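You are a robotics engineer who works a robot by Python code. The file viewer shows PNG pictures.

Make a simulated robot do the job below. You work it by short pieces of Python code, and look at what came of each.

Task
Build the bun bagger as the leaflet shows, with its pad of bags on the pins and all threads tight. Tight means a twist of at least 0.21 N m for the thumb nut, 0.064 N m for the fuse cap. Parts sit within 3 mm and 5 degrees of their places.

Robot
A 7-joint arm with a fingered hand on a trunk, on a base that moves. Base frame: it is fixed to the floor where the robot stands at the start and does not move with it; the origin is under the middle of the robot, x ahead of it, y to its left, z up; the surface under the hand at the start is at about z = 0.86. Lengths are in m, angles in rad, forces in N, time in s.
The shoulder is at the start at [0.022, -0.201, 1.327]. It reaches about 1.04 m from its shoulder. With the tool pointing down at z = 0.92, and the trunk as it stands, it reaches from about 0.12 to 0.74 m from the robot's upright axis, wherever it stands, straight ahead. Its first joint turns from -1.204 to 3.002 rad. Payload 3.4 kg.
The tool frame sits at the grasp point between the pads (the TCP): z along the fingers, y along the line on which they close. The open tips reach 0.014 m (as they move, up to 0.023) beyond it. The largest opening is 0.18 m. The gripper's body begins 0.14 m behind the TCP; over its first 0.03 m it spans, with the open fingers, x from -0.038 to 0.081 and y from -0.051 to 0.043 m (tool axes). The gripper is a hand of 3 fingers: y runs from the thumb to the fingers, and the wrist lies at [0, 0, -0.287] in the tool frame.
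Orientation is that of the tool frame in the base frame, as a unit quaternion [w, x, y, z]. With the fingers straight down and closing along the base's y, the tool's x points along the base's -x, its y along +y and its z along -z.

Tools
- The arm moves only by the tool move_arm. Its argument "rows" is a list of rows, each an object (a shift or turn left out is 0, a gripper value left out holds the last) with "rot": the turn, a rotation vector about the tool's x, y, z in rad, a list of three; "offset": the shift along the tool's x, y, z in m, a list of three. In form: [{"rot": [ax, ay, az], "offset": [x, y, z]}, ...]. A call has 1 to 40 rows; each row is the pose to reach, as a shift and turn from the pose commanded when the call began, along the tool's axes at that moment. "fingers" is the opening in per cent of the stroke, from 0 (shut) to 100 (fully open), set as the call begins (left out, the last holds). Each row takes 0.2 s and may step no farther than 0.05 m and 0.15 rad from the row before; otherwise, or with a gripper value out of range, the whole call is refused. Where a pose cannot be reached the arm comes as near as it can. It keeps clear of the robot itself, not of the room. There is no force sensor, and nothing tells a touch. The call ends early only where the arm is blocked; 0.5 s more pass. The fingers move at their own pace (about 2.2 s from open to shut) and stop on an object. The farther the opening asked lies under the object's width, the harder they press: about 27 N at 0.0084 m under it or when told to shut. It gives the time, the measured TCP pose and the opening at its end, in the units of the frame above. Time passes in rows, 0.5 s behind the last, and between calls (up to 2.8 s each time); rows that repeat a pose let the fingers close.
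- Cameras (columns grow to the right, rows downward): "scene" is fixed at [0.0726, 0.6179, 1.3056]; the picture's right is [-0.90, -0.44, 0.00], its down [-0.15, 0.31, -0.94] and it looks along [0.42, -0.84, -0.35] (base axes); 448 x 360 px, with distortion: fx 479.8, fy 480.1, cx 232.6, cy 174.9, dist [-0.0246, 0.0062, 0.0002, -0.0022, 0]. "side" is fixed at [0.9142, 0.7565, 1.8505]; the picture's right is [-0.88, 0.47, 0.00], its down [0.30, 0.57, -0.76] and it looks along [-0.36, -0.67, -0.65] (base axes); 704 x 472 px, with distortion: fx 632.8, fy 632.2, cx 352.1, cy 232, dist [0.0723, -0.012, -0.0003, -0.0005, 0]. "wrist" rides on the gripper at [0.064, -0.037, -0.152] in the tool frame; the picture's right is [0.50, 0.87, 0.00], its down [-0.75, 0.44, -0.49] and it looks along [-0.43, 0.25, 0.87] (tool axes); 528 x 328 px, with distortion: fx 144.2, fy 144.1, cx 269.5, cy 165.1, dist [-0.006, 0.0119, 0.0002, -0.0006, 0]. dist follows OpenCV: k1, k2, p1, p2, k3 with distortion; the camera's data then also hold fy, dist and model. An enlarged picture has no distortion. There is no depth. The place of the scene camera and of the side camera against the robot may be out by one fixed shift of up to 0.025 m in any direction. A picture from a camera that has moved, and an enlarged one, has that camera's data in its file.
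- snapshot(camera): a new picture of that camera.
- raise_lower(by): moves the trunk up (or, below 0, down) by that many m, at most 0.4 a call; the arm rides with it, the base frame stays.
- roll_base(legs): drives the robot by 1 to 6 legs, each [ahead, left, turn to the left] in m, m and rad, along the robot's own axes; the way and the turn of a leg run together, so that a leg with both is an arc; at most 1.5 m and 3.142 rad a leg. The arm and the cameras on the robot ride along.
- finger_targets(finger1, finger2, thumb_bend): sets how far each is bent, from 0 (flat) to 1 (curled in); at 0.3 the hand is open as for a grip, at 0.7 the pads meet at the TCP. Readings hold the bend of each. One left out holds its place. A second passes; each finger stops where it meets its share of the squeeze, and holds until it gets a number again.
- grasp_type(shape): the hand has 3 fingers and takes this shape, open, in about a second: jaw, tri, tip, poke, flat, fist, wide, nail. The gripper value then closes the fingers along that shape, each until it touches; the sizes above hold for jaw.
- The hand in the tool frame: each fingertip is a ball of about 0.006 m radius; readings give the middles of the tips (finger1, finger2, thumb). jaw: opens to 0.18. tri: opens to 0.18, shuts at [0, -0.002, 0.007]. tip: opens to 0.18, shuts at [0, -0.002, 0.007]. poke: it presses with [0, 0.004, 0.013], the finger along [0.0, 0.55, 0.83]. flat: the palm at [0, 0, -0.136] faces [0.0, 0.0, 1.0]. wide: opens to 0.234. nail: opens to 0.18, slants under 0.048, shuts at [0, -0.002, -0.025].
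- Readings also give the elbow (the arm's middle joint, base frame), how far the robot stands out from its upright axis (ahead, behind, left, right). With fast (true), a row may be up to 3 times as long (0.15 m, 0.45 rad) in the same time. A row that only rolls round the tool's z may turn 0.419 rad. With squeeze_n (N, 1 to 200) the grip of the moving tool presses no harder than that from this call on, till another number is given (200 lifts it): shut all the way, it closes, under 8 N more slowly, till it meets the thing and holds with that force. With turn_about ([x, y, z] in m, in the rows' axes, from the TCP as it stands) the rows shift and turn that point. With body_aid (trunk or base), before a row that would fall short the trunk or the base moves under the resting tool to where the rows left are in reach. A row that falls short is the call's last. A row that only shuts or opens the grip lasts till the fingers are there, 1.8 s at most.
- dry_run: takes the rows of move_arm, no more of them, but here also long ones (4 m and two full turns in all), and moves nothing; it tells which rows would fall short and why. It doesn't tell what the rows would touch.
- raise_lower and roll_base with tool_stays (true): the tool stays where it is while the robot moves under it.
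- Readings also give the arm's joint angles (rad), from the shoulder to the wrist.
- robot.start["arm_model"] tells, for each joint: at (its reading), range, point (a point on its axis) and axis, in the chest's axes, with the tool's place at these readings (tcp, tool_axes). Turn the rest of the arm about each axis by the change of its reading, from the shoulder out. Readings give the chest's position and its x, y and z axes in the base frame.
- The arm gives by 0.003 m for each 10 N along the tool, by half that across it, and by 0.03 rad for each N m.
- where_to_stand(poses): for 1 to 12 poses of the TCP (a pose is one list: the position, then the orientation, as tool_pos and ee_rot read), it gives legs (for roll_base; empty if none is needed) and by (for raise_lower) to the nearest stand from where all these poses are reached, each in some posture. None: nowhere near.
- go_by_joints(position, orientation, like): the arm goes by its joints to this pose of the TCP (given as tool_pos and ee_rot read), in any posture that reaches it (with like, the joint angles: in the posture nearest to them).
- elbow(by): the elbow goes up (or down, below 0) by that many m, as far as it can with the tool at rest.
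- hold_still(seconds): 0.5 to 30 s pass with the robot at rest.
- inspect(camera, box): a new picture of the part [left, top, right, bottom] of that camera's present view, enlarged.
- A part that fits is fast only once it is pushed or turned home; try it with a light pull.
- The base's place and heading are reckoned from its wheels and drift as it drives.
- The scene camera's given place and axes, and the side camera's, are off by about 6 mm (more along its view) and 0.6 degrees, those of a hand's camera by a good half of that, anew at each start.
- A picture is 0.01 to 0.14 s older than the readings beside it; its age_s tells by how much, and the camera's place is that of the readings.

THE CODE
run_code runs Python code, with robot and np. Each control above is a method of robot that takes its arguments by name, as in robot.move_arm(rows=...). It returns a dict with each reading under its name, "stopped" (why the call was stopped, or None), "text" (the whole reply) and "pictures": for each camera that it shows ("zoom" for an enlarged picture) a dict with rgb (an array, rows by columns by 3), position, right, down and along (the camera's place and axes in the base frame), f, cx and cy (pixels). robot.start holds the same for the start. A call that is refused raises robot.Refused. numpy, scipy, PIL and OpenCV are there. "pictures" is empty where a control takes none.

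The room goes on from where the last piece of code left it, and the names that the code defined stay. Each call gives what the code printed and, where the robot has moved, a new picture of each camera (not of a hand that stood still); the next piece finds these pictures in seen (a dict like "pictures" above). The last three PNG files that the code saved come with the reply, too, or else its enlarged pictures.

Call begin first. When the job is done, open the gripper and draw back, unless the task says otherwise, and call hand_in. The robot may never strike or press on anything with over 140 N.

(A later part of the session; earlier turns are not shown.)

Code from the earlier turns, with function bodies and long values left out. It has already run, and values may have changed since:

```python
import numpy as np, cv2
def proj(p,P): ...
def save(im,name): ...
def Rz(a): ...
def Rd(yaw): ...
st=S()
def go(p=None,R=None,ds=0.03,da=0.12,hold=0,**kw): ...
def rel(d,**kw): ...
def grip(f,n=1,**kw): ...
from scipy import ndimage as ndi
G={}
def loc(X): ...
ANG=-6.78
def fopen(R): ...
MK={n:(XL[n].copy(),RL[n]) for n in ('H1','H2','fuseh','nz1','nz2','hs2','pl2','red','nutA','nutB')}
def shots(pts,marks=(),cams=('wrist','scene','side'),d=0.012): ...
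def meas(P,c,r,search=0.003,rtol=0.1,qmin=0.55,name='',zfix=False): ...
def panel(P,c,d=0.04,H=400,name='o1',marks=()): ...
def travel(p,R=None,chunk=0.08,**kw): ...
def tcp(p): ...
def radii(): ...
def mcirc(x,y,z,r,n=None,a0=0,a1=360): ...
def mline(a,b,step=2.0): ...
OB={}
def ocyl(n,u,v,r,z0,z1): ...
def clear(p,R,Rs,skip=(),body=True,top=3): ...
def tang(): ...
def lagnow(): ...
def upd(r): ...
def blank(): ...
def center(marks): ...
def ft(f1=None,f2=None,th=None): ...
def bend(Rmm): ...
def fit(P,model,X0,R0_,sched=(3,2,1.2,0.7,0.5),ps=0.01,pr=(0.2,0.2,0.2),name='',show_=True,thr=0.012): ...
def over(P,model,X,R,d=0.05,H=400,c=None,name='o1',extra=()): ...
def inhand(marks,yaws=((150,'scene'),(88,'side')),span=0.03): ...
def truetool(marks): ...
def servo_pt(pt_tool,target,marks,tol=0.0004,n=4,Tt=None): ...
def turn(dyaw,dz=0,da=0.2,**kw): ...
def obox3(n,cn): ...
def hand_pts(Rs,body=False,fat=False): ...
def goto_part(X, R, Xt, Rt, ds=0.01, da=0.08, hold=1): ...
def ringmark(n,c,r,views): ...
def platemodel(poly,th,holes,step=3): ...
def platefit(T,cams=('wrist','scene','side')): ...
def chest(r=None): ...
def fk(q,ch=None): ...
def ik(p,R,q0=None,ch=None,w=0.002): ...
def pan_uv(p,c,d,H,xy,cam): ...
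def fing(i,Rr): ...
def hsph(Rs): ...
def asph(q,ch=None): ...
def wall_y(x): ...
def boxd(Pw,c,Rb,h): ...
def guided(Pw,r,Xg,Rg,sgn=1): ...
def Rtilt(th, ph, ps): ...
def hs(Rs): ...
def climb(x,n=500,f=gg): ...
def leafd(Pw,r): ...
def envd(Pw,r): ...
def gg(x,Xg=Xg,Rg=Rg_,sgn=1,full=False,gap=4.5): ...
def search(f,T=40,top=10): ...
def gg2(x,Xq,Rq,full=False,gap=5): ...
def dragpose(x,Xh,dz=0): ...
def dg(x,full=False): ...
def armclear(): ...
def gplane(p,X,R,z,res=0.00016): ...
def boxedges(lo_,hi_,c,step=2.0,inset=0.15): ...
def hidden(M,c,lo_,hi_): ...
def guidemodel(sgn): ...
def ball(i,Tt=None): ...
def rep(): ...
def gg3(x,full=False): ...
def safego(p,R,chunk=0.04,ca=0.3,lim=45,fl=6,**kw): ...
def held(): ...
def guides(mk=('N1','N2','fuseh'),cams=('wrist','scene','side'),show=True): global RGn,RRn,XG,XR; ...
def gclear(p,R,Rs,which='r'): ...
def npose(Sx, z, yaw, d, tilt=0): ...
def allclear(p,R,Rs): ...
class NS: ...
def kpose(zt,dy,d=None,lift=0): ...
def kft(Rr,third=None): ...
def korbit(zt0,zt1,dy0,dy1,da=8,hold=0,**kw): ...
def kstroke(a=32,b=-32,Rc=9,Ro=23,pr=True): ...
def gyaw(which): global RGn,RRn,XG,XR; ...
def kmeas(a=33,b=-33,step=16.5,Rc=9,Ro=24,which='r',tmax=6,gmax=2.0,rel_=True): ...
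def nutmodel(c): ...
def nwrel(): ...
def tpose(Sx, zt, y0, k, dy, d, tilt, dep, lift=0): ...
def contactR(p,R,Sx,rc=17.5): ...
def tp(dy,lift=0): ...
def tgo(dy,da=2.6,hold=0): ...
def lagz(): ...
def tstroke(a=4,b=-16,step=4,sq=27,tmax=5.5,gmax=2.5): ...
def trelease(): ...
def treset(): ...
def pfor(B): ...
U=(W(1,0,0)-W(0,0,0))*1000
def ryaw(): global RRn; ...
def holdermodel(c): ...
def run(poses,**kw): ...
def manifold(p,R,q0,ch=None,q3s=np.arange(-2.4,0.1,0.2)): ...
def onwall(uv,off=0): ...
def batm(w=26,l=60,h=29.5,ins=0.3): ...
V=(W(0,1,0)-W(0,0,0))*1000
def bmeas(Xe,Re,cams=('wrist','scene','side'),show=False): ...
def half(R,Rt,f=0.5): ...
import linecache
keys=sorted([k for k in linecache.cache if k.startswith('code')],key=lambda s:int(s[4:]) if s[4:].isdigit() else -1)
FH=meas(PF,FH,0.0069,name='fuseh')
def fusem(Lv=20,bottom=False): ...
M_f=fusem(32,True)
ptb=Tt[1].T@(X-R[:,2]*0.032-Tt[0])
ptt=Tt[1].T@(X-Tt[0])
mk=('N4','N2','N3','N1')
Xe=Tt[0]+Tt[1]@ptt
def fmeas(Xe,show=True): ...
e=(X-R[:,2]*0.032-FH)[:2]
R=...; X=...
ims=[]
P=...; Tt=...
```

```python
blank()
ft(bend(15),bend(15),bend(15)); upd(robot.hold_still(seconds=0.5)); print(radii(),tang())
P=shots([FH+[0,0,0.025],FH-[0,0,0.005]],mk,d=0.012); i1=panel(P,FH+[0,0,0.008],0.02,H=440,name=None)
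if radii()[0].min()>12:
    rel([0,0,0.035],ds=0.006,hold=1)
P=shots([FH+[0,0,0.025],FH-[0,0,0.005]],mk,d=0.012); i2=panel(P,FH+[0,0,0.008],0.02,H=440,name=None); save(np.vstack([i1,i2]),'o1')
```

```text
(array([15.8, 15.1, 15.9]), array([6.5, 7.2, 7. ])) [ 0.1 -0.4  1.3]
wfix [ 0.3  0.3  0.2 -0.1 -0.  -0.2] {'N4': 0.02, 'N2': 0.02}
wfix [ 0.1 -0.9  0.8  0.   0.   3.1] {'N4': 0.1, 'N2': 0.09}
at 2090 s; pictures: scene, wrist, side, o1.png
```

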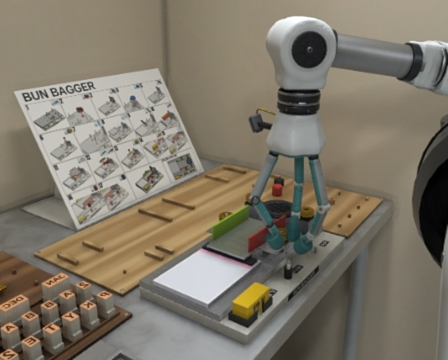

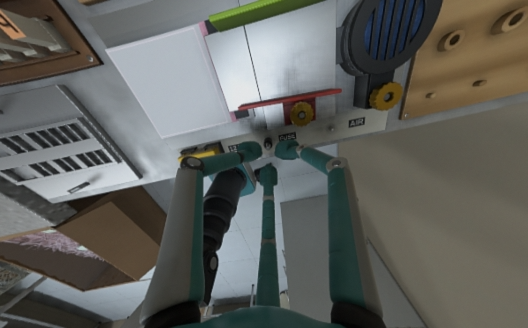

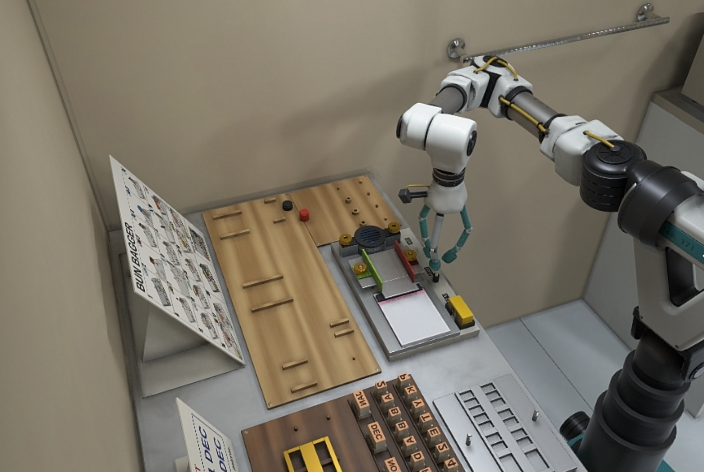

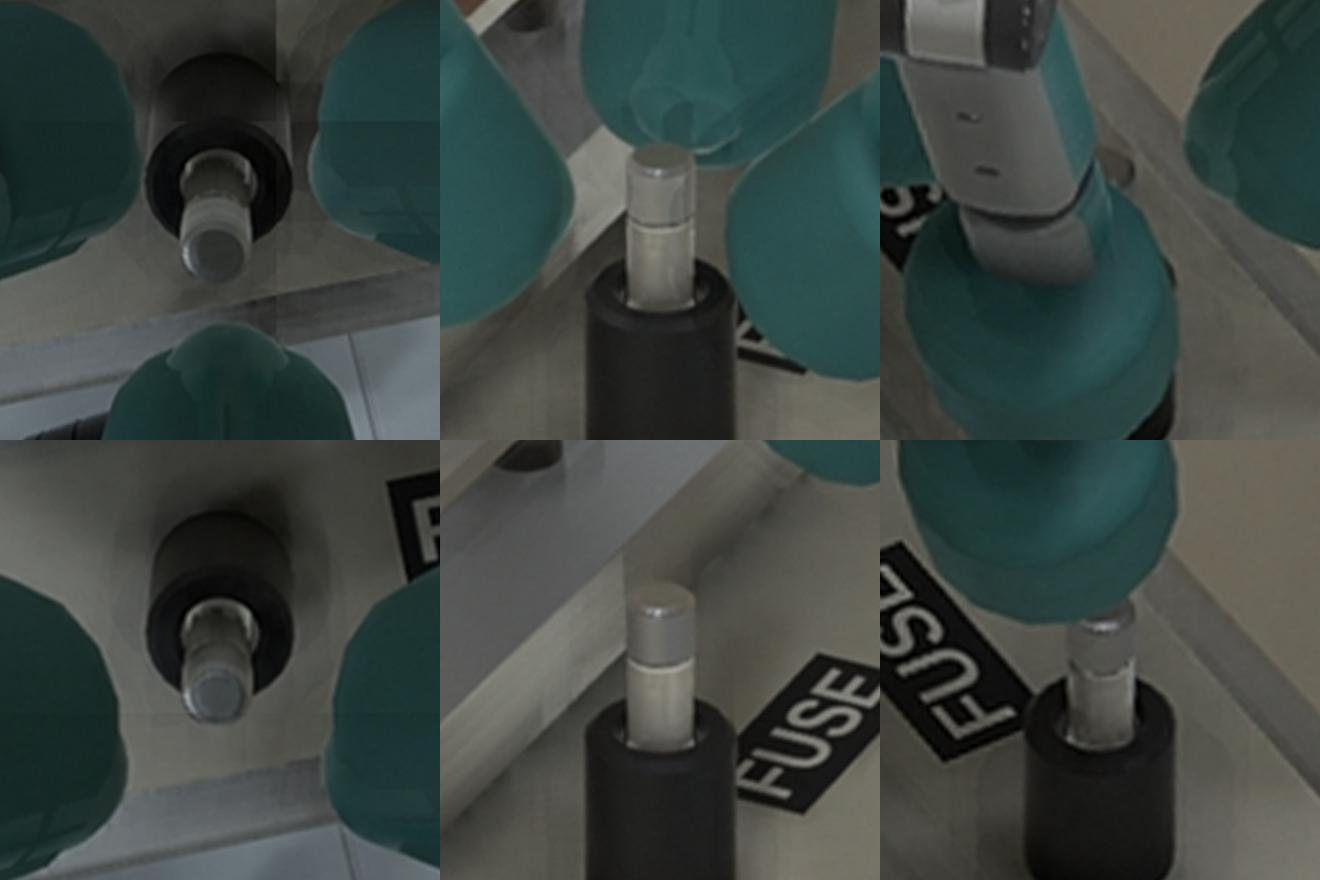

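```python
blank()
X,R=fit(P,fusem(13),FH+[0,0,0.015],Rz(ANG),sched=(1.5,1,0.7,0.5,0.4),ps=0.002,pr=(0.03,0.03,0.001),name='fuse',thr=0.006); XFf=X
i0=over(P,fusem(13),X,R,0.02,c=FH+[0,0,0.004],H=440,name=None)
ocyl('fusep',-98,140,3.2,895,911)
c=G['cap'][0].copy()
go([st.p[0],st.p[1],0.99]); travel([0.38,-0.15,0.99],165,fingers=fopen(0.026)); travel([c[0]-0.01,c[1]+0.05,0.98],165); safego([c[0],c[1],0.93],Rd(165)); rel([0,0,0],hold=1)
mkc=('cap','knob','cupA','N1'); center(mkc)
P=shots([c,c-[0,0,0.024]],mkc,d=0.016); c=meas(P,c,0.01135,name='cap'); print(c)
i1=panel(P,c-[0,0,0.01],0.022,H=440,name=None); save(np.vstack([i0,i1]),'o1')
```

```text
fuse loc [-98.2 140.2 910.7] rot [-0.56 -0.28  0.  ] {'wrist': '28/54', 'scene': '37/54', 'side': '21/54'}
{'fore': 43, 'elbow': 147, 'leaf': 213, 'wall': 93, 'table': 44} [1.365, 1.442, -1.007, 1.042, -1.747, 1.766, -1.737] [-1.4 -1.2  1.2]
tcp err [ 0.3 -0.7  0.9]
wfix [-0.2 -1.1  0.1 -0.3  0.1 -0.6] {'cap': 0.03, 'cupA': 0.03, 'N1': 0.03}
cap loc [ 101.2 -177.9  889.9] {'wrist': ((11.3), 0.61, 0.0)}
[ 0.4654 -0.3653  0.8899]
at 2099 s; pictures: scene, wrist, side, o1.png
```

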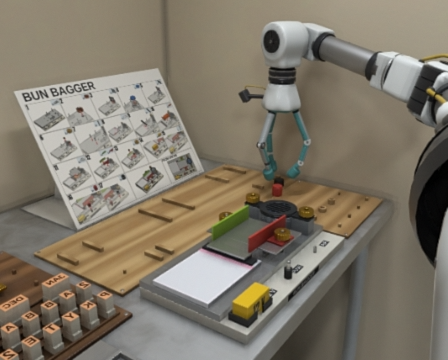

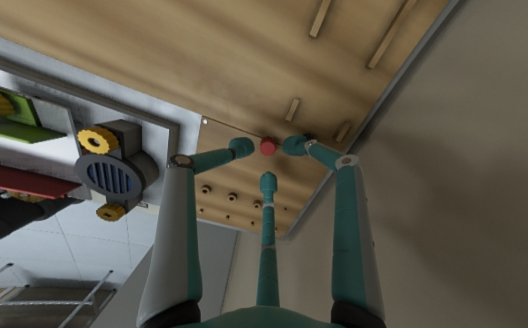

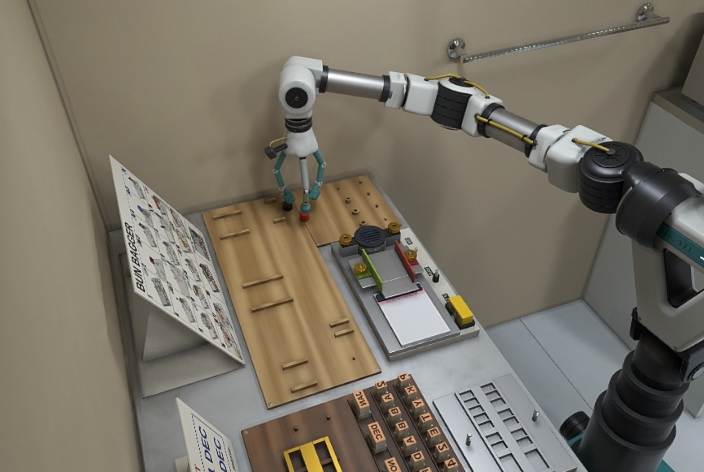

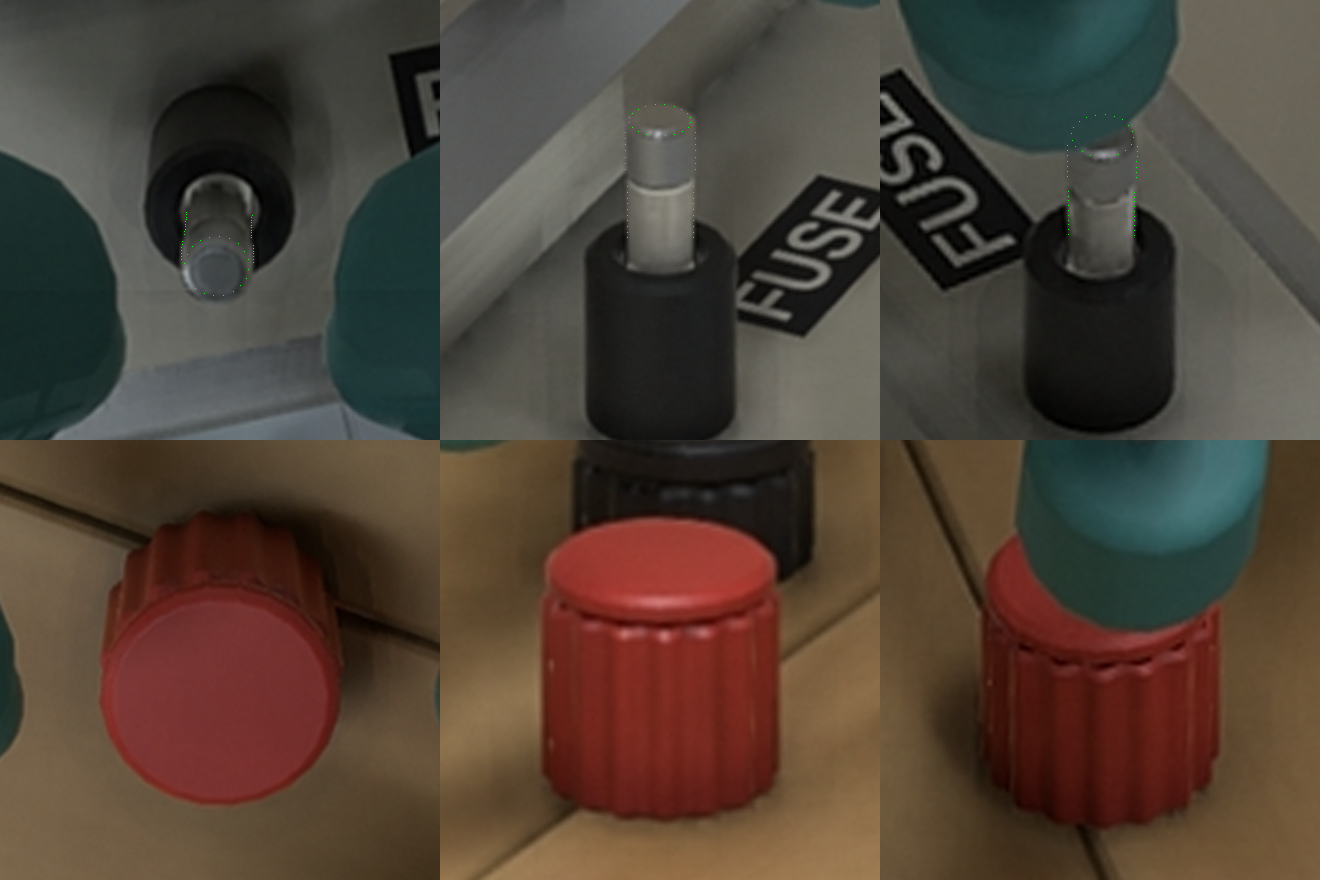

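```python
n=0
for k in keys:
    src=''.join(linecache.cache[k][2])
    if ('nutA' in src or 'stroke(' in src or 'tighten(' in src) and 'getsource' not in src and 55<int(k[4:])<76: print('-----',k); print(src[:900]); n+=1
for z in (0.9235,0.9205,0.9185,0.9165):
    print(z,[(y,[a for a in allclear(np.r_[FH[:2],z],Rd(y),[15.5]*3) if a[1] not in('fuseh','fusep')][:1]) for y in range(0,120,10)])
```

```text
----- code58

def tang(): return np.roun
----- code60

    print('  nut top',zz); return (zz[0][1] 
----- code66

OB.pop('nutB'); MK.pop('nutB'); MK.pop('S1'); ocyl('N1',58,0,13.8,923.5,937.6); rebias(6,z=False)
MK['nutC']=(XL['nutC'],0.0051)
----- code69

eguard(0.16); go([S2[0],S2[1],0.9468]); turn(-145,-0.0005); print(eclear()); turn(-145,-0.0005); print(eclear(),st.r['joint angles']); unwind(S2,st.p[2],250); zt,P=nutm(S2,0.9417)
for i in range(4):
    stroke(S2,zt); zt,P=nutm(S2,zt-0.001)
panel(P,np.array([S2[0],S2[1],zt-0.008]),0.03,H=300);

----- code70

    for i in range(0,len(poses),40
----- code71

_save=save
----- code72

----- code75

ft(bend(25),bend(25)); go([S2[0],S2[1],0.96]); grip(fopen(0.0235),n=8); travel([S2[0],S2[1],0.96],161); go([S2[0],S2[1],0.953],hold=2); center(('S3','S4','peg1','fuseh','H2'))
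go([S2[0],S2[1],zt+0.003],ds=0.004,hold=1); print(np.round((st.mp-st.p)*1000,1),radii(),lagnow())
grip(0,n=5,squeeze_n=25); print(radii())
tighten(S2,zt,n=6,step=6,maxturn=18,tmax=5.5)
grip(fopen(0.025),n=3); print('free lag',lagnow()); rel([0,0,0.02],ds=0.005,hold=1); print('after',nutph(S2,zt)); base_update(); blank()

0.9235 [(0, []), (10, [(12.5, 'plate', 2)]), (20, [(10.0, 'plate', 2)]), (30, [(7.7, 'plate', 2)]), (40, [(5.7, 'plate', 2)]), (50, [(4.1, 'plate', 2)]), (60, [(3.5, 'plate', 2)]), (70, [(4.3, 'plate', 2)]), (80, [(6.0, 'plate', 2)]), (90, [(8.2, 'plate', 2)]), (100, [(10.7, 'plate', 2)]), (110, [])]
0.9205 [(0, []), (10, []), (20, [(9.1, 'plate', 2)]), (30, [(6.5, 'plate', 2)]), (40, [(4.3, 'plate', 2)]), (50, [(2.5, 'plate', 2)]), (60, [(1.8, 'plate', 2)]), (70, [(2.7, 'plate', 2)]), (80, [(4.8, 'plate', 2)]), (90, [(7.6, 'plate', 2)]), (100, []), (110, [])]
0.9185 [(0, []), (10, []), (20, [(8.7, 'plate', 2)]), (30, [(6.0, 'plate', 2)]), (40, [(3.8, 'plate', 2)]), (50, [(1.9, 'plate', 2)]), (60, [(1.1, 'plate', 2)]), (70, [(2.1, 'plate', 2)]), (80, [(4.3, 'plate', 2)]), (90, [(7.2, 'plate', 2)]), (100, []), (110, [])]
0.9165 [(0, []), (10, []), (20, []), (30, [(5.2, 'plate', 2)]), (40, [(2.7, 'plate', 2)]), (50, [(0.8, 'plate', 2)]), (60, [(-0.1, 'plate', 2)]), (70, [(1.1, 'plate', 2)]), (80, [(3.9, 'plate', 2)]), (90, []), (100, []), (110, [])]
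at 2099 s; pictures: none, as the robot has not moved
```

```python
blank()
print(clear(c+[0,0,0.004],Rd(165),[26]*3,skip=('cap','wall','leaflet')))
go(c+[0,0,0.016],ds=0.006,hold=1); center(mkc); go(c+[0,0,0.0038],ds=0.004,hold=1); Tt=servo_pt(np.zeros(3),c+[0,0,0.0038],mkc,tol=0.0006,n=2)
grip(0,n=7,squeeze_n=9); print(radii(),tang())
rel([0,0,0.025],ds=0.005,hold=1); print(radii(),tang()); OB.pop('cap'); MK.pop('cap')
go([st.p[0],st.p[1]+0.01,0.99],ds=0.012)
travel([0.315,-0.12,0.99],160,ds=0.025); travel([FH[0],FH[1],0.985],150,ds=0.02); go([FH[0],FH[1],0.95],ds=0.008,hold=2); print(radii(),tang())
mk=('N4','N2','N3','N1')
def capmodel(r=11.9,H=23.5,rt=11.3,z1=-4.5):
    def m(cc):
        a=np.arctan2(cc[1],cc[0]); out=[mcirc(0,0,-0.5,rt,n=60)]
        if np.hypot(cc[0],cc[1])>2*r:
            da=np.arccos(r/np.hypot(cc[0],cc[1]))
            for s in (1,-1): x,y=r*np.cos(a+s*da),r*np.sin(a+s*da); out.append(mline([x,y,z1],[x,y,-H+1],0.7))
            out.append(mcirc(0,0,-H+0.3,r-0.3,n=30,a0=np.degrees(a)-70,a1=np.degrees(a)+70))
        return np.vstack(out)
    return m
M_c=capmodel()
P,Tt=inhand(mk,yaws=((142,'scene'),(84,'side')),span=0.028); T=Tt[0]-[0,0,0.0038]
X,R=fit(P,M_c,T,Rz(ANG),sched=(2,1.5,1,0.7,0.5),pr=(0.05,0.05,0.001),name='cap',thr=0.006); print(loc(X-R[:,2]*0.0235),loc(Tt[0])); over(P,M_c,X,R,0.024,c=X-[0,0,0.012],H=440);
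```

```text
[(11.2, 'board', 2), (18.3, 'knob', 0), (64.1, 'stk', 0)]
tcp err [ 0.1  0.2 -0.4]
  off [ 0.4 -0.6 -0.6]  off [ 0.2  0.8 -0.2]  off [-0.3  0.   0. ]
(array([15.6, 15.7, 13.7]), array([7.4, 7.4, 5.9])) [-0.2  0.5 -0.4]
(array([15.6, 15.7, 13.7]), array([7.4, 7.4, 5.9])) [-0.2  0.5 -0.4]
(array([15.7, 15.6, 15. ]), array([5.1, 6.9, 7. ])) [-0.   2.   0.1]
wfix [ 1.3 -0.6  0.6 -0.2 -0.   0. ] {'N4': 0.02, 'N2': 0.02}
wfix [ 0.   0.   1.3 -0.1 -0.2 -1.1] {'N4': 0.04, 'N3': 0.03}
cap loc [-98.4 140.7 944.5] rot [-3.32  2.13 -0.06] {'scene': '15/140', 'side': '22/140', 'wrist': '24/140'}
[-99.3 139.3 921.1] [-98.3 140.7 948. ]
at 2121 s; pictures: scene, wrist, side, o1.png
```

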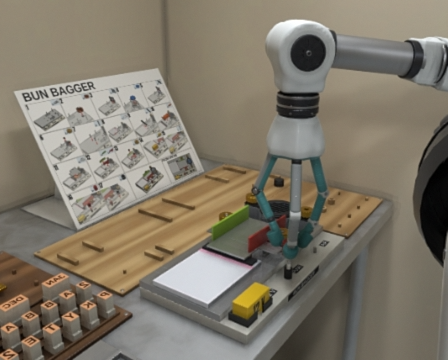

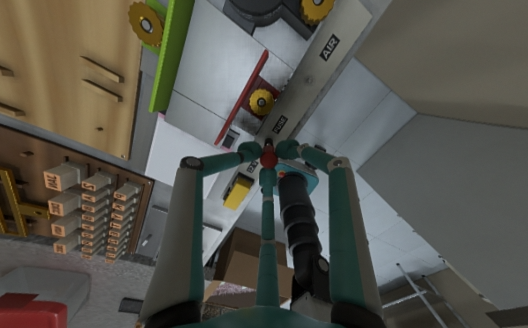

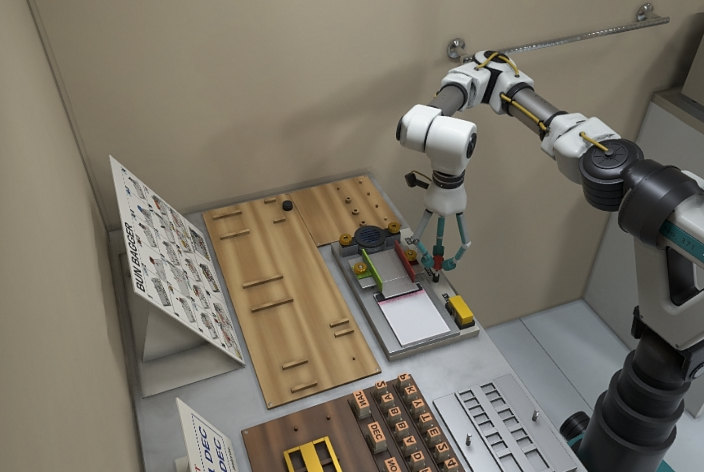

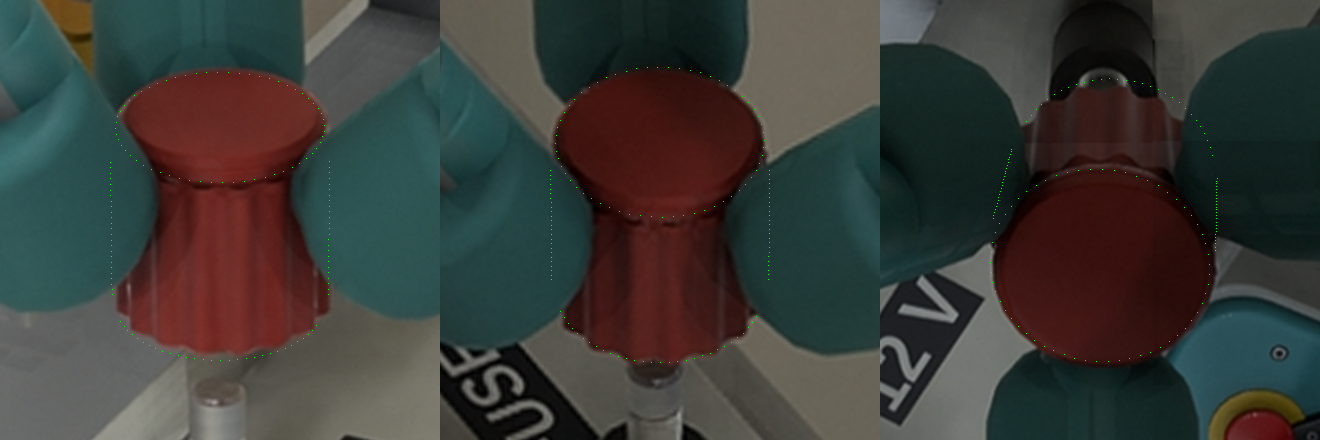

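```python
blank()
def riblean(p,X,z0=-0.008,z1=-0.019,r=0.0116,span=22):
    d=p['position']-X; a=np.arctan2(d[1],d[0]); t=a+np.radians(np.arange(-span,span,0.25)); zs=np.arange(z0,z1,-0.00025)
    Gd=np.stack([X[0]+r*np.cos(t)[None]+0*zs[:,None],X[1]+r*np.sin(t)[None]+0*zs[:,None],X[2]+zs[:,None]+0*t[None]],-1)
    uv=proj(p,Gd.reshape(-1,3)).reshape(len(zs),len(t),2).astype(np.float32); im=cv2.remap(p['rgb'],uv[...,0],uv[...,1],cv2.INTER_CUBIC).astype(float)
    l=np.log(im.sum(2)+10); l=l-ndi.uniform_filter1d(l,90,axis=1,mode='nearest'); best=[]
    for s in np.arange(-5,5.01,0.1):
        sh=np.tan(np.radians(s))*(zs-zs.mean())/r/np.radians(0.25); m=np.mean([ndi.shift(l[i],-sh[i],order=1,mode='nearest') for i in range(len(zs))],0); best.append((m[15:-15].var(),s))
    return round(float(max(best)[1]),1),np.array([-np.sin(a),np.cos(a),0]),im.astype(np.uint8)
T=meas({'wrist':P['wrist']},Tt[0]-[0,0,0.0038],0.0113,name='top',qmin=0.4)
ims=[]
for cam in ('scene','side','wrist'):
    s,e,im=riblean(P[cam],T); print(cam,s,e); ims.append(cv2.resize(im,None,fx=2,fy=5))
save(np.hstack(ims),'o2')
M_c=capmodel(H=23.0)
X,R=fit(P,M_c,T,Rz(ANG),sched=(1,0.7,0.5),ps=0.001,pr=(0.01,0.01,0.001),name='cap',thr=0.004); print(loc(X-R[:,2]*0.023),loc(Tt[0])); over(P,M_c,X,R,0.02,c=X-[0,0,0.012],H=440);
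```

```text
top loc [-98.9 140.6 944.2] {'wrist': ((11.5), 0.75, 0.0)}
scene -0.0 [-0.7784  0.6278  0.    ]
side -0.8 [-0.7803  0.6254  0.    ]
wrist 0.9 [0.9172 0.3983 0.    ]
cap loc [-98.6 140.5 944.8] rot [ 0.18 -0.12 -0.  ] {'scene': '19/140', 'side': '24/140', 'wrist': '28/140'}
[-98.6 140.6 921.8] [-98.3 140.7 948. ]
at 2121 s; pictures: o2.png, o1.png
```

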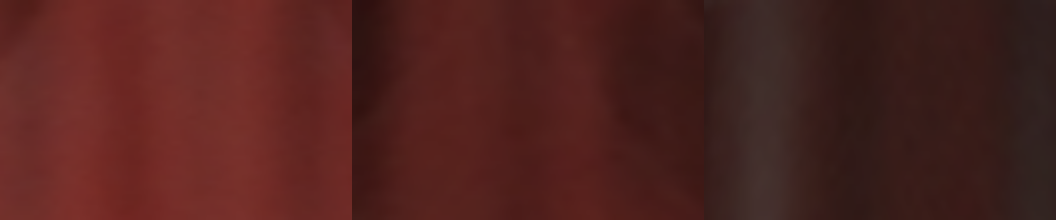

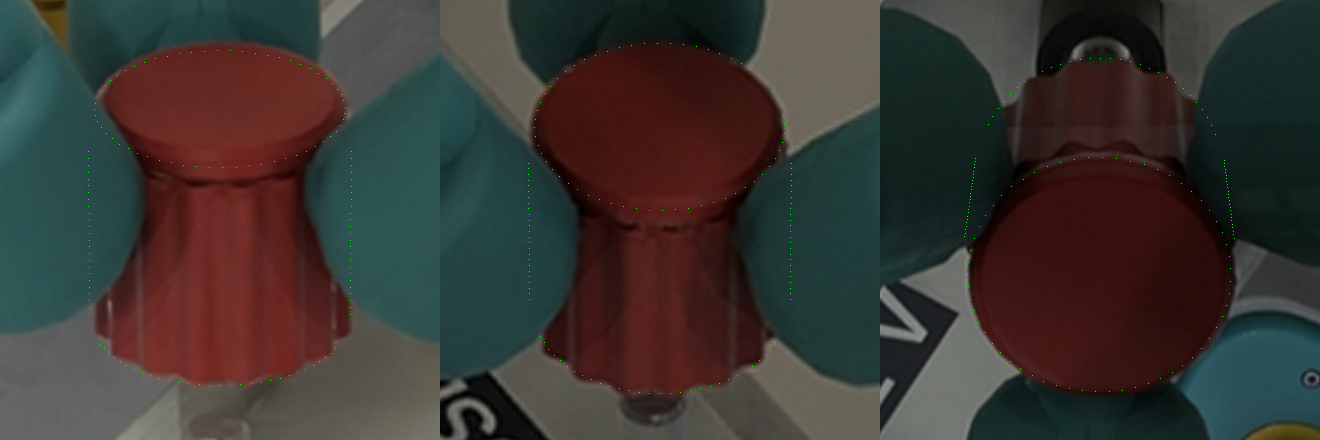

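```python
blank()
ptb=Tt[1].T@(X-np.array([0,0,0.023])-Tt[0]); ptt=Tt[1].T@(X-Tt[0]); print(ptb,ptt)
turn(150-st.yaw,da=0.15)
Tt=servo_pt(ptb,FH+[0,0,0.02],mk,tol=0.0006,n=2)
rel([0,0,-0.017],ds=0.004,hold=1)
Tt=servo_pt(ptb,FH+[0,0,0.002],mk,tol=0.0003); print(Tt[0]-st.p,radii(),tang())
def cmeas(Xe,show=True,pr=0.01):
    P=shots([Xe,FH-[0,0,0.008]],mk,d=0.014)
    X,R=fit(P,M_c,Xe,Rz(ANG),sched=(1.2,0.7,0.5),ps=0.001,pr=(pr,pr,0.001),name='cap',thr=0.004); print('  end',loc(X-R[:,2]*0.023),'tcp',loc(tcp(P['wrist'])[0]),'cmd',loc(st.p),radii(),tang())
    if show: over(P,M_c,X,R,0.024,c=FH+[0,0,0.008],H=440)
    return X,R,P
X,R,P=cmeas(Tt[0]+Tt[1]@ptt)
```

```text
[0.0002 0.0004 0.0262] [0.0002 0.0003 0.0032]
  off [0.1 0.  6.7]  off [-0.3 -0.2 -0.4]
  off [-0.2  0.4  0.2]  off [-0.1  0.4  0.3]  off [ 0.3 -0.  -0.1]
[ 0.      0.0011 -0.0021] (array([16.3, 15.8, 15. ]), array([7.3, 6.9, 7. ])) [-0.1  1.3  0.1]
wfix [ 1.5 -0.1  0.6 -0.3 -0.  -0.8] {'N4': 0.07, 'N2': 0.05}
cap loc [-97.9 139.7 920.5] rot [-0.27  0.07 -0.  ] {'wrist': '30/140', 'scene': '33/140', 'side': '24/140'}
  end [-98.  139.6 897.5] tcp [-97.9 140.4 923.9] cmd [-97.8 139.3 925.9] (array([16.3, 15.8, 15. ]), array([7.3, 6.9, 7. ])) [-0.1  1.3  0.1]
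at 2126 s; pictures: scene, wrist, side, o1.png
```

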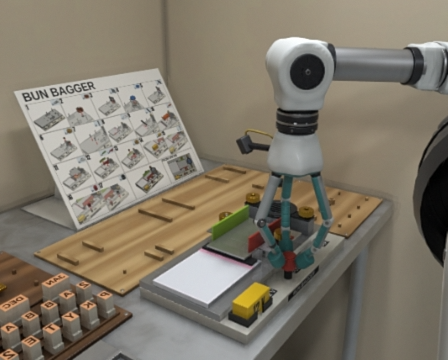

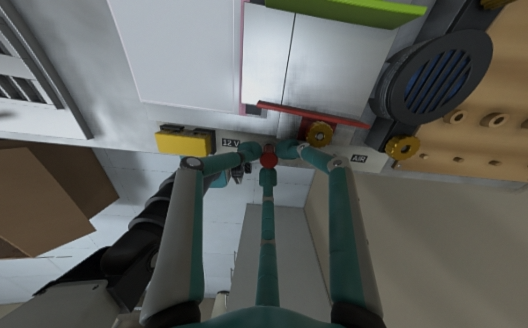

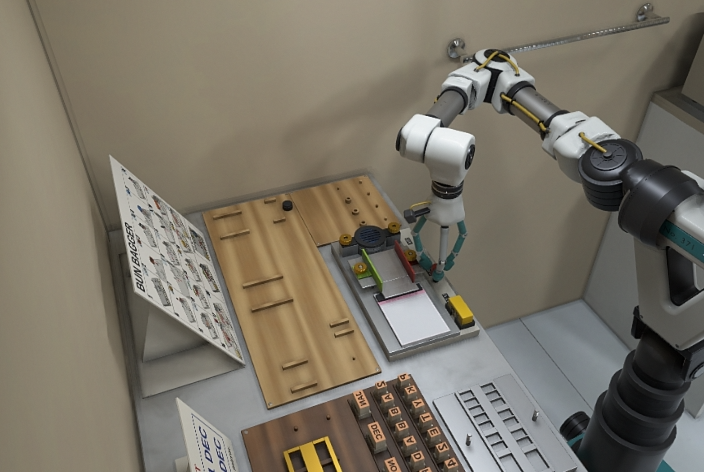

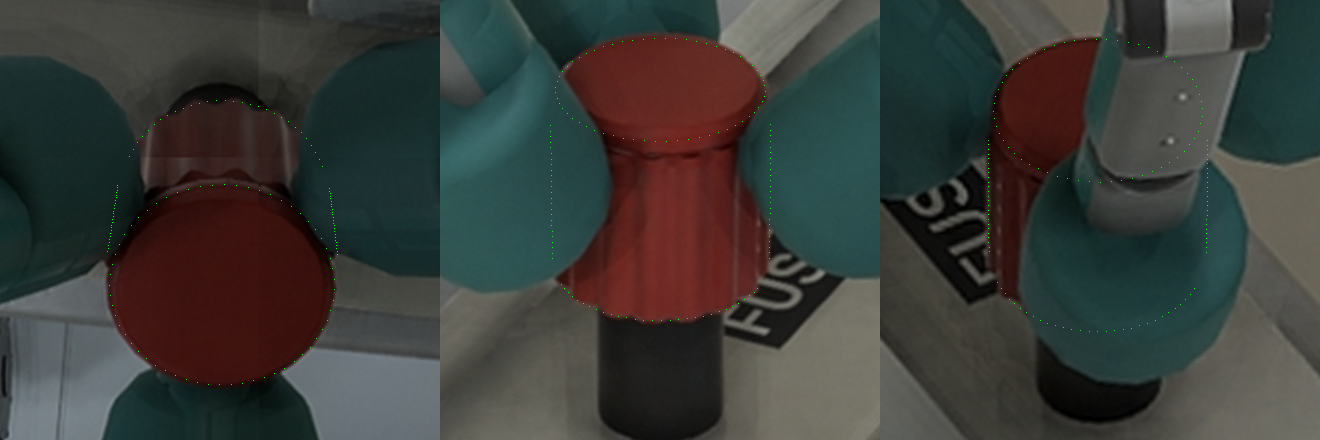

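```python
blank()
rel(V*0.0003,hold=1)
for i in range(6):
    z0=X[2]; rel([0,0,-0.0012],ds=0.001,hold=1); X,R,P=cmeas(X-[0,0,0.0008],pr=0.02)
    if z0-X[2]<0.0004: break
```

```text
wfix [ 1.3 -1.7  0.1  0.   0.   0.1] {'N4': 0.02}
cap loc [-98.1 139.2 920. ] rot [-0.48 -0.3   0.  ] {'wrist': '36/140', 'scene': '40/140', 'side': '27/140'}
  end [-98. 139. 897.] tcp [-98.5 139.5 922.3] cmd [-97.8 139.6 924.7] (array([16.3, 15.8, 15. ]), array([7.3, 6.9, 7. ])) [-0.1  1.3  0.1]
wfix [ 0.9 -0.4  0.8 -0.3 -0.  -0.8] {'N4': 0.05, 'N2': 0.05}
cap loc [-98.  140.2 918.6] rot [-0.49  0.59 -0.  ] {'wrist': '29/140', 'scene': '24/140', 'side': '32/140'}
  end [-98.2 140.  895.6] tcp [-98.1 140.6 922. ] cmd [-97.8 139.6 923.5] (array([16.3, 15.8, 15. ]), array([7.3, 6.9, 7. ])) [-0.1  1.3  0.1]
wfix [ 1.  -0.   0.3 -0.2 -0.  -0.9] {'N4': 0.06, 'N2': 0.05}
cap loc [-97.9 140.1 918.5] rot [-1.05 -0.26  0.  ] {'wrist': '31/140', 'scene': '28/140', 'side': '19/140'}
  end [-97.8 139.7 895.5] tcp [-98.1 140.3 921.1] cmd [-97.8 139.6 922.3] (array([15.7, 15.1, 15. ]), array([7.8, 6.3, 7. ])) [-0.7  1.5  0.1]
at 2130 s; pictures: scene, wrist, side, o1.png
```

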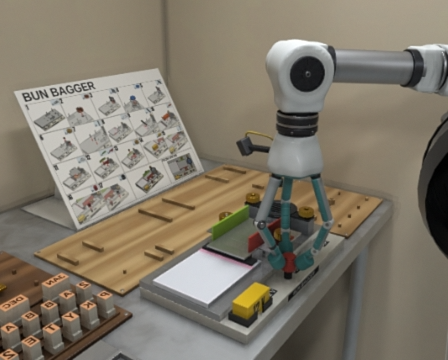

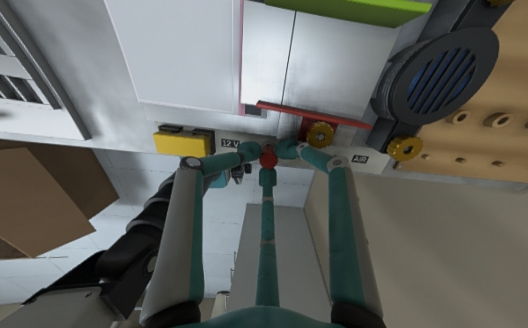

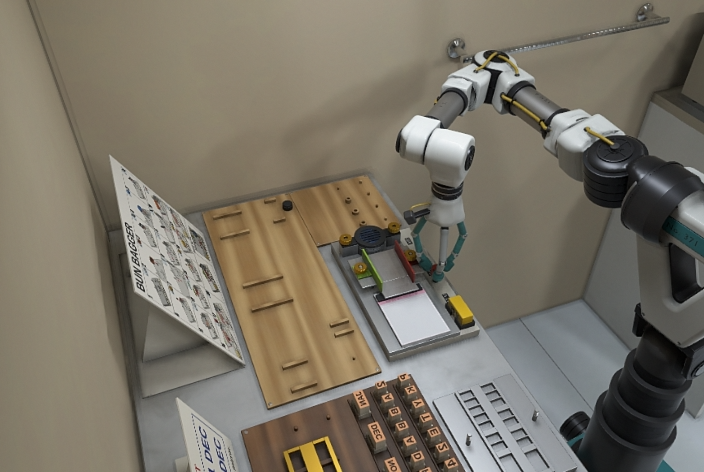

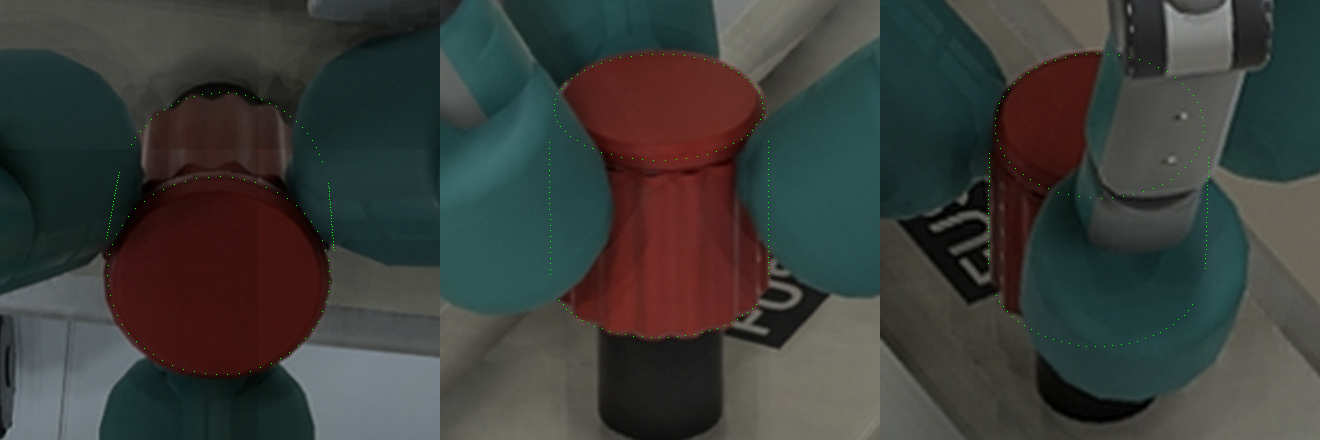

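```python
blank()
def capring(p,X,span=38,H=0.0227):
    d=p['position']-X; a=np.arctan2(d[1],d[0]); t=a+np.radians(np.arange(-span,span+0.01,0.5)); rs=np.arange(0.0098,0.0136,0.00005)
    Gd=np.stack([X[0]+rs[:,None]*np.cos(t)[None],X[1]+rs[:,None]*np.sin(t)[None],np.full((len(rs),len(t)),X[2]-H)],-1)
    uv=proj(p,Gd.reshape(-1,3)).reshape(len(rs),len(t),2).astype(np.float32); im=cv2.remap(p['rgb'],uv[...,0],uv[...,1],cv2.INTER_CUBIC).astype(float)
    red=(im[...,0]-(im[...,1]+im[...,2])/2)/(im.sum(2)+20); red=np.clip(red/np.maximum(red[:12].mean(0),0.03),0,1); edge=rs[0]+red.sum(0)*0.00005
    return np.degrees(t),edge*1000,im.astype(np.uint8)
def capph(p,X,N=16,full=False):
    t,e,im=capring(p,X); tt=np.radians(t); x=tt-tt.mean()
    A_=np.c_[np.ones_like(x),x,x*x,np.cos(N*tt),np.sin(N*tt)]; co=np.linalg.lstsq(A_,e,rcond=None)[0]; ph=np.degrees(np.arctan2(co[4],co[3]))/N%(360/N)
    return (ph,np.hypot(co[3],co[4]),np.std(e-A_@co)) if full else ph
for N in (12,14,15,16,18,20): print(N,[np.round(capph(P[c_],X,N,True),2) for c_ in ('wrist','scene')])
ims=[cv2.resize(capring(P[c_],X)[2],None,fx=4,fy=2) for c_ in ('wrist','scene')]; save(np.hstack(ims),'o2')
for i in range(3):
    turn(-22,-0.0002,da=0.1); X,R,P=cmeas(X,pr=0.02); print('yaw',st.yaw,np.round(capph(P['wrist'],X,16,True),2),'lag %.2f'%lagnow())
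```

```text
12 [array([16.39,  0.09,  0.22]), array([24.52,  0.06,  0.22])]
14 [array([16.12,  0.22,  0.17]), array([2.49, 0.13, 0.21])]
15 [array([15.36,  0.28,  0.12]), array([8.77, 0.23, 0.17])]
16 [array([14.41,  0.3 ,  0.09]), array([14.86,  0.29,  0.1 ])]
18 [array([12.86,  0.24,  0.16]), array([5.08, 0.29, 0.1 ])]
20 [array([11.26,  0.08,  0.22]), array([15.51,  0.14,  0.2 ])]
wfix [ 0.  -1.1 -0.1 -0.  -0.  -1. ] {'N4': 0.04, 'N2': 0.03}
cap loc [-97.9 140.  918.4] rot [-1.4   0.07 -0.  ] {'wrist': '29/140', 'scene': '24/140', 'side': '28/140'}
  end [-97.9 139.4 895.4] tcp [-98.  140.4 920.8] cmd [-97.8 139.6 922.1] (array([15.7, 15.1, 15. ]), array([7.8, 6.3, 7. ])) [-0.7  1.5  0.1]
yaw 128 [16.28  0.33  0.14] lag -0.05
wfix [ 0.5 -0.5  0.2 -0.   0.   0.2] {'N2': 0.01}
cap loc [-97.9 139.8 918.4] rot [-0.38  0.33 -0.  ] {'wrist': '34/140', 'scene': '36/140', 'side': '26/140'}
  end [-98.1 139.7 895.4] tcp [-98.  140.  920.8] cmd [-97.8 139.6 921.9] (array([16. , 15.1, 15. ]), array([5.4, 6.3, 7. ])) [-0.2  1.5  0.1]
yaw 106 [15.38  0.31  0.17] lag -0.03
wfix [-0.5  0.4  0.  -0.  -0.  -0.1] {'N4': 0.01}
cap loc [-97.9 139.9 918.4] rot [-0.33  0.45 -0.  ] {'wrist': '38/140', 'scene': '31/140', 'side': '26/140'}
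  end [-98.1 139.8 895.4] tcp [-97.6 140.  920.9] cmd [-97.8 139.6 921.7] (array([16. , 15.1, 15.1]), array([6.6, 6.3, 5.9])) [-1.2  1.5  0.2]
yaw 84 [16.83  0.32  0.07] lag -0.00
at 2133 s; pictures: scene, wrist, side, o2.png, o1.png
```

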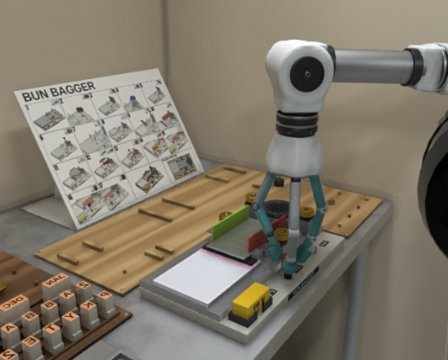

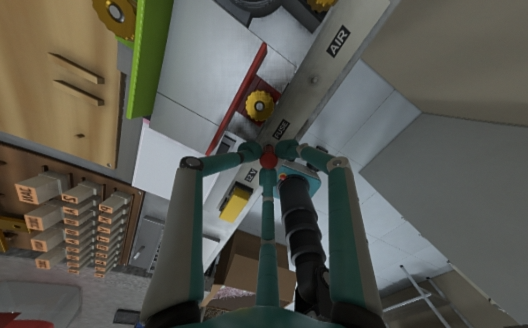

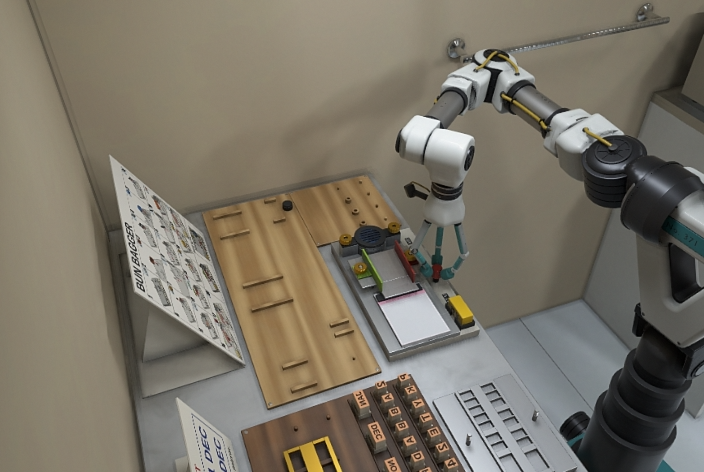

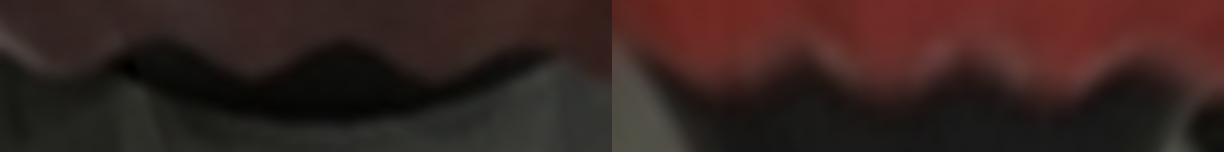

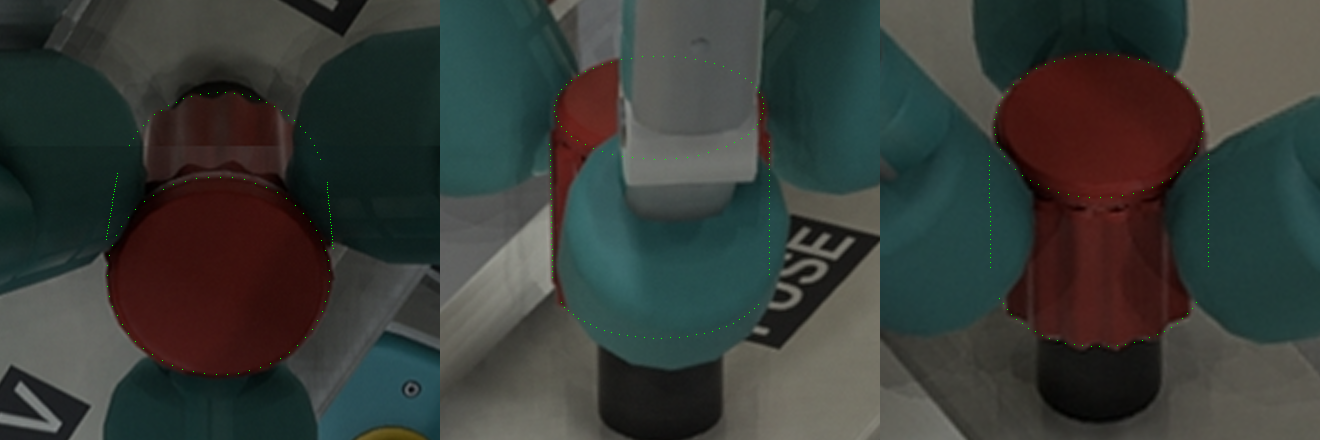

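```python
blank()
prev=capph(P['wrist'],X)
for i in range(4):
    turn(-30,-0.0001,da=0.1); X,R,P=cmeas(X,pr=0.02); ph=capph(P['wrist'],X); print('yaw',st.yaw,'slip %.1f'%((ph-prev+30+11)%22.5-11),'lag %.2f'%lagnow(),st.r['joint angles'][6]); prev=ph
    if np.abs(tang()).max()>4: break
```

```text
wfix [ 0.9 -0.1  0.4 -0.   0.1 -3.1] {'N4': 0.08, 'N3': 0.07}
cap loc [-97.9 140.2 918.5] rot [-0.4   0.61 -0.  ] {'wrist': '29/140', 'scene': '35/140', 'side': '36/140'}
  end [-98.1 140.  895.5] tcp [-97.4 140.7 920.4] cmd [-97.8 139.6 921.6] (array([16. , 15.9, 15.1]), array([6.6, 6.4, 7.1])) [-1.2  0.7 -0.4]
yaw 54 slip 1.6 lag 0.33 1.241
wfix [ 0.8 -0.5  0.5 -1.2  0.2  1.4] {'N4': 0.05, 'N2': 0.09, 'N3': 0.1, 'N1': 0.07}
cap loc [-98.  139.9 917.9] rot [-0.01 -0.77  0.  ] {'wrist': '19/140', 'scene': '37/140', 'side': '30/140'}
  end [-97.7 139.9 894.9] tcp [-98.  139.7 920.4] cmd [-97.8 139.6 921.5] (array([16.5, 15.9, 14.7]), array([6.1, 6.4, 6.6])) [0.  0.7 0.3]
yaw 24 slip -2.2 lag 0.33 1.759
wfix [ 0.7  0.3  0.  -0.   0.1  0.4] {'N2': 0.01, 'N1': 0.0}
cap loc [-98.  139.6 917.8] rot [-0.47 -0.22  0.  ] {'wrist': '38/140', 'scene': '36/140', 'side': '43/140'}
  end [-97.9 139.4 894.8] tcp [-97.6 139.6 920.2] cmd [-97.8 139.6 921.4] (array([15.4, 15.9, 14.8]), array([6.4, 6.4, 7.3])) [-0.5  0.7 -0.1]
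yaw -6 slip 2.7 lag 0.29 2.288
wfix [ 0.3 -0.3 -0.7 -0.7  0.9  1.2] {'N4': 0.07, 'N2': 0.15, 'N3': 0.07}
cap loc [-98.2 140.  917.6] rot [-1.16 -0.23  0.  ] {'wrist': '30/140', 'scene': '30/140', 'side': '32/140'}
  end [-98.1 139.6 894.6] tcp [-98.1 139.6 920.2] cmd [-97.8 139.6 921.3] (array([15.8, 15.9, 14.8]), array([7.1, 6.4, 7.3])) [ 0.1  0.7 -0.1]
yaw -36 slip -1.4 lag 0.03 2.812
at 2140 s; pictures: scene, wrist, side, o1.png
```

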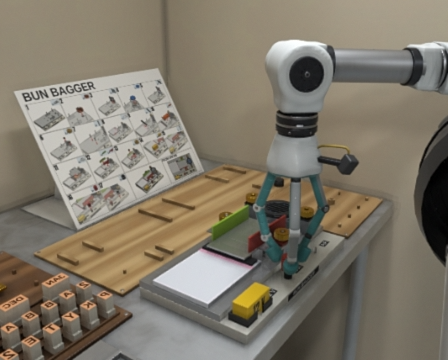

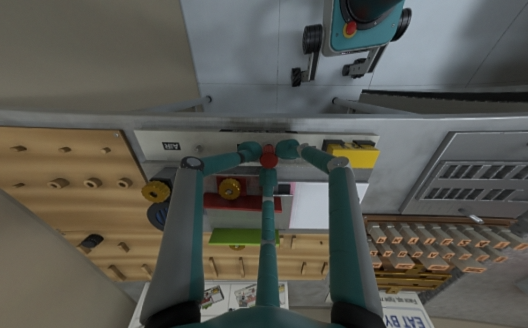

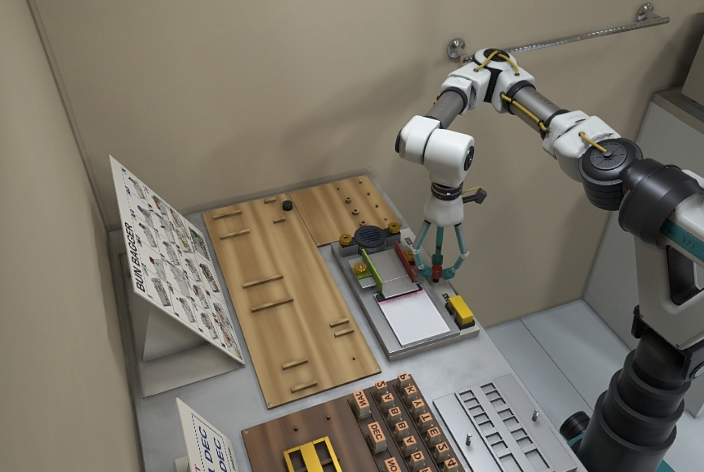

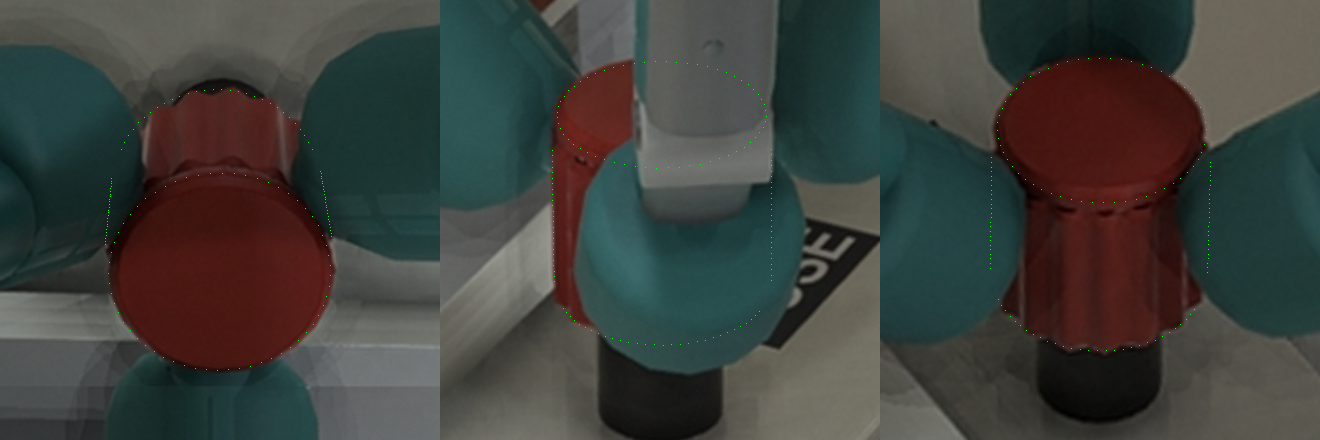

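```python
blank()
class _C: pass
cs=_C(); cs.total=186; cs.X=X.copy()
def crelease(yaw=270,Rop=21.5):
    ft(bend(Rop),bend(Rop),bend(Rop)); 
    if radii()[0].min()<19: ft(bend(Rop+1.5),bend(Rop+1.5),bend(Rop+1.5))
    print('open',radii()[0],tang())
    go([FH[0],FH[1],cs.X[2]+0.022],ds=0.005)
    while abs(st.yaw-yaw)>1e-6: turn(float(np.clip(yaw-st.yaw,-100,100)),da=0.2)
    rel([0,0,0],hold=1); center(mk)
def cfree():
    X,R,P=cmeas(np.r_[FH[:2],cs.X[2]],pr=0.02); cs.X=X; cs.P=P; return {c_:np.round(capph(P[c_],np.r_[FH[:2],X[2]],16,True),2) for c_ in P}
crelease(270); print(cfree(), st.r['joint angles'])
```

```text
open [22.2 22.5 22. ] [1.  0.2 0.1]
tcp err [-0.2 -0.1 -1.7]
wfix [ 0.6 -1.2 -0.4 -0.3  0.9  1.6] {'N2': 0.08, 'N3': 0.07}
cap loc [-98.  140.1 917.8] rot [-0.55 -0.73  0.  ] {'wrist': '87/140', 'scene': '64/140', 'side': '45/140'}
  end [-97.7 139.8 894.8] tcp [-98.2 139.8 938. ] cmd [-98.2 139.8 938. ] (array([22.2, 22.5, 22. ]), array([7.7, 7.1, 7.6])) [1.  0.2 0.1]
{'wrist': array([10.92,  0.35,  0.08]), 'scene': array([10.88,  0.32,  0.14]), 'side': array([20.71,  0.09,  0.49])} [1.152, 1.707, -0.874, 2.295, -1.41, 1.662, -2.522]
at 2150 s; pictures: scene, wrist, side, o1.png
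```

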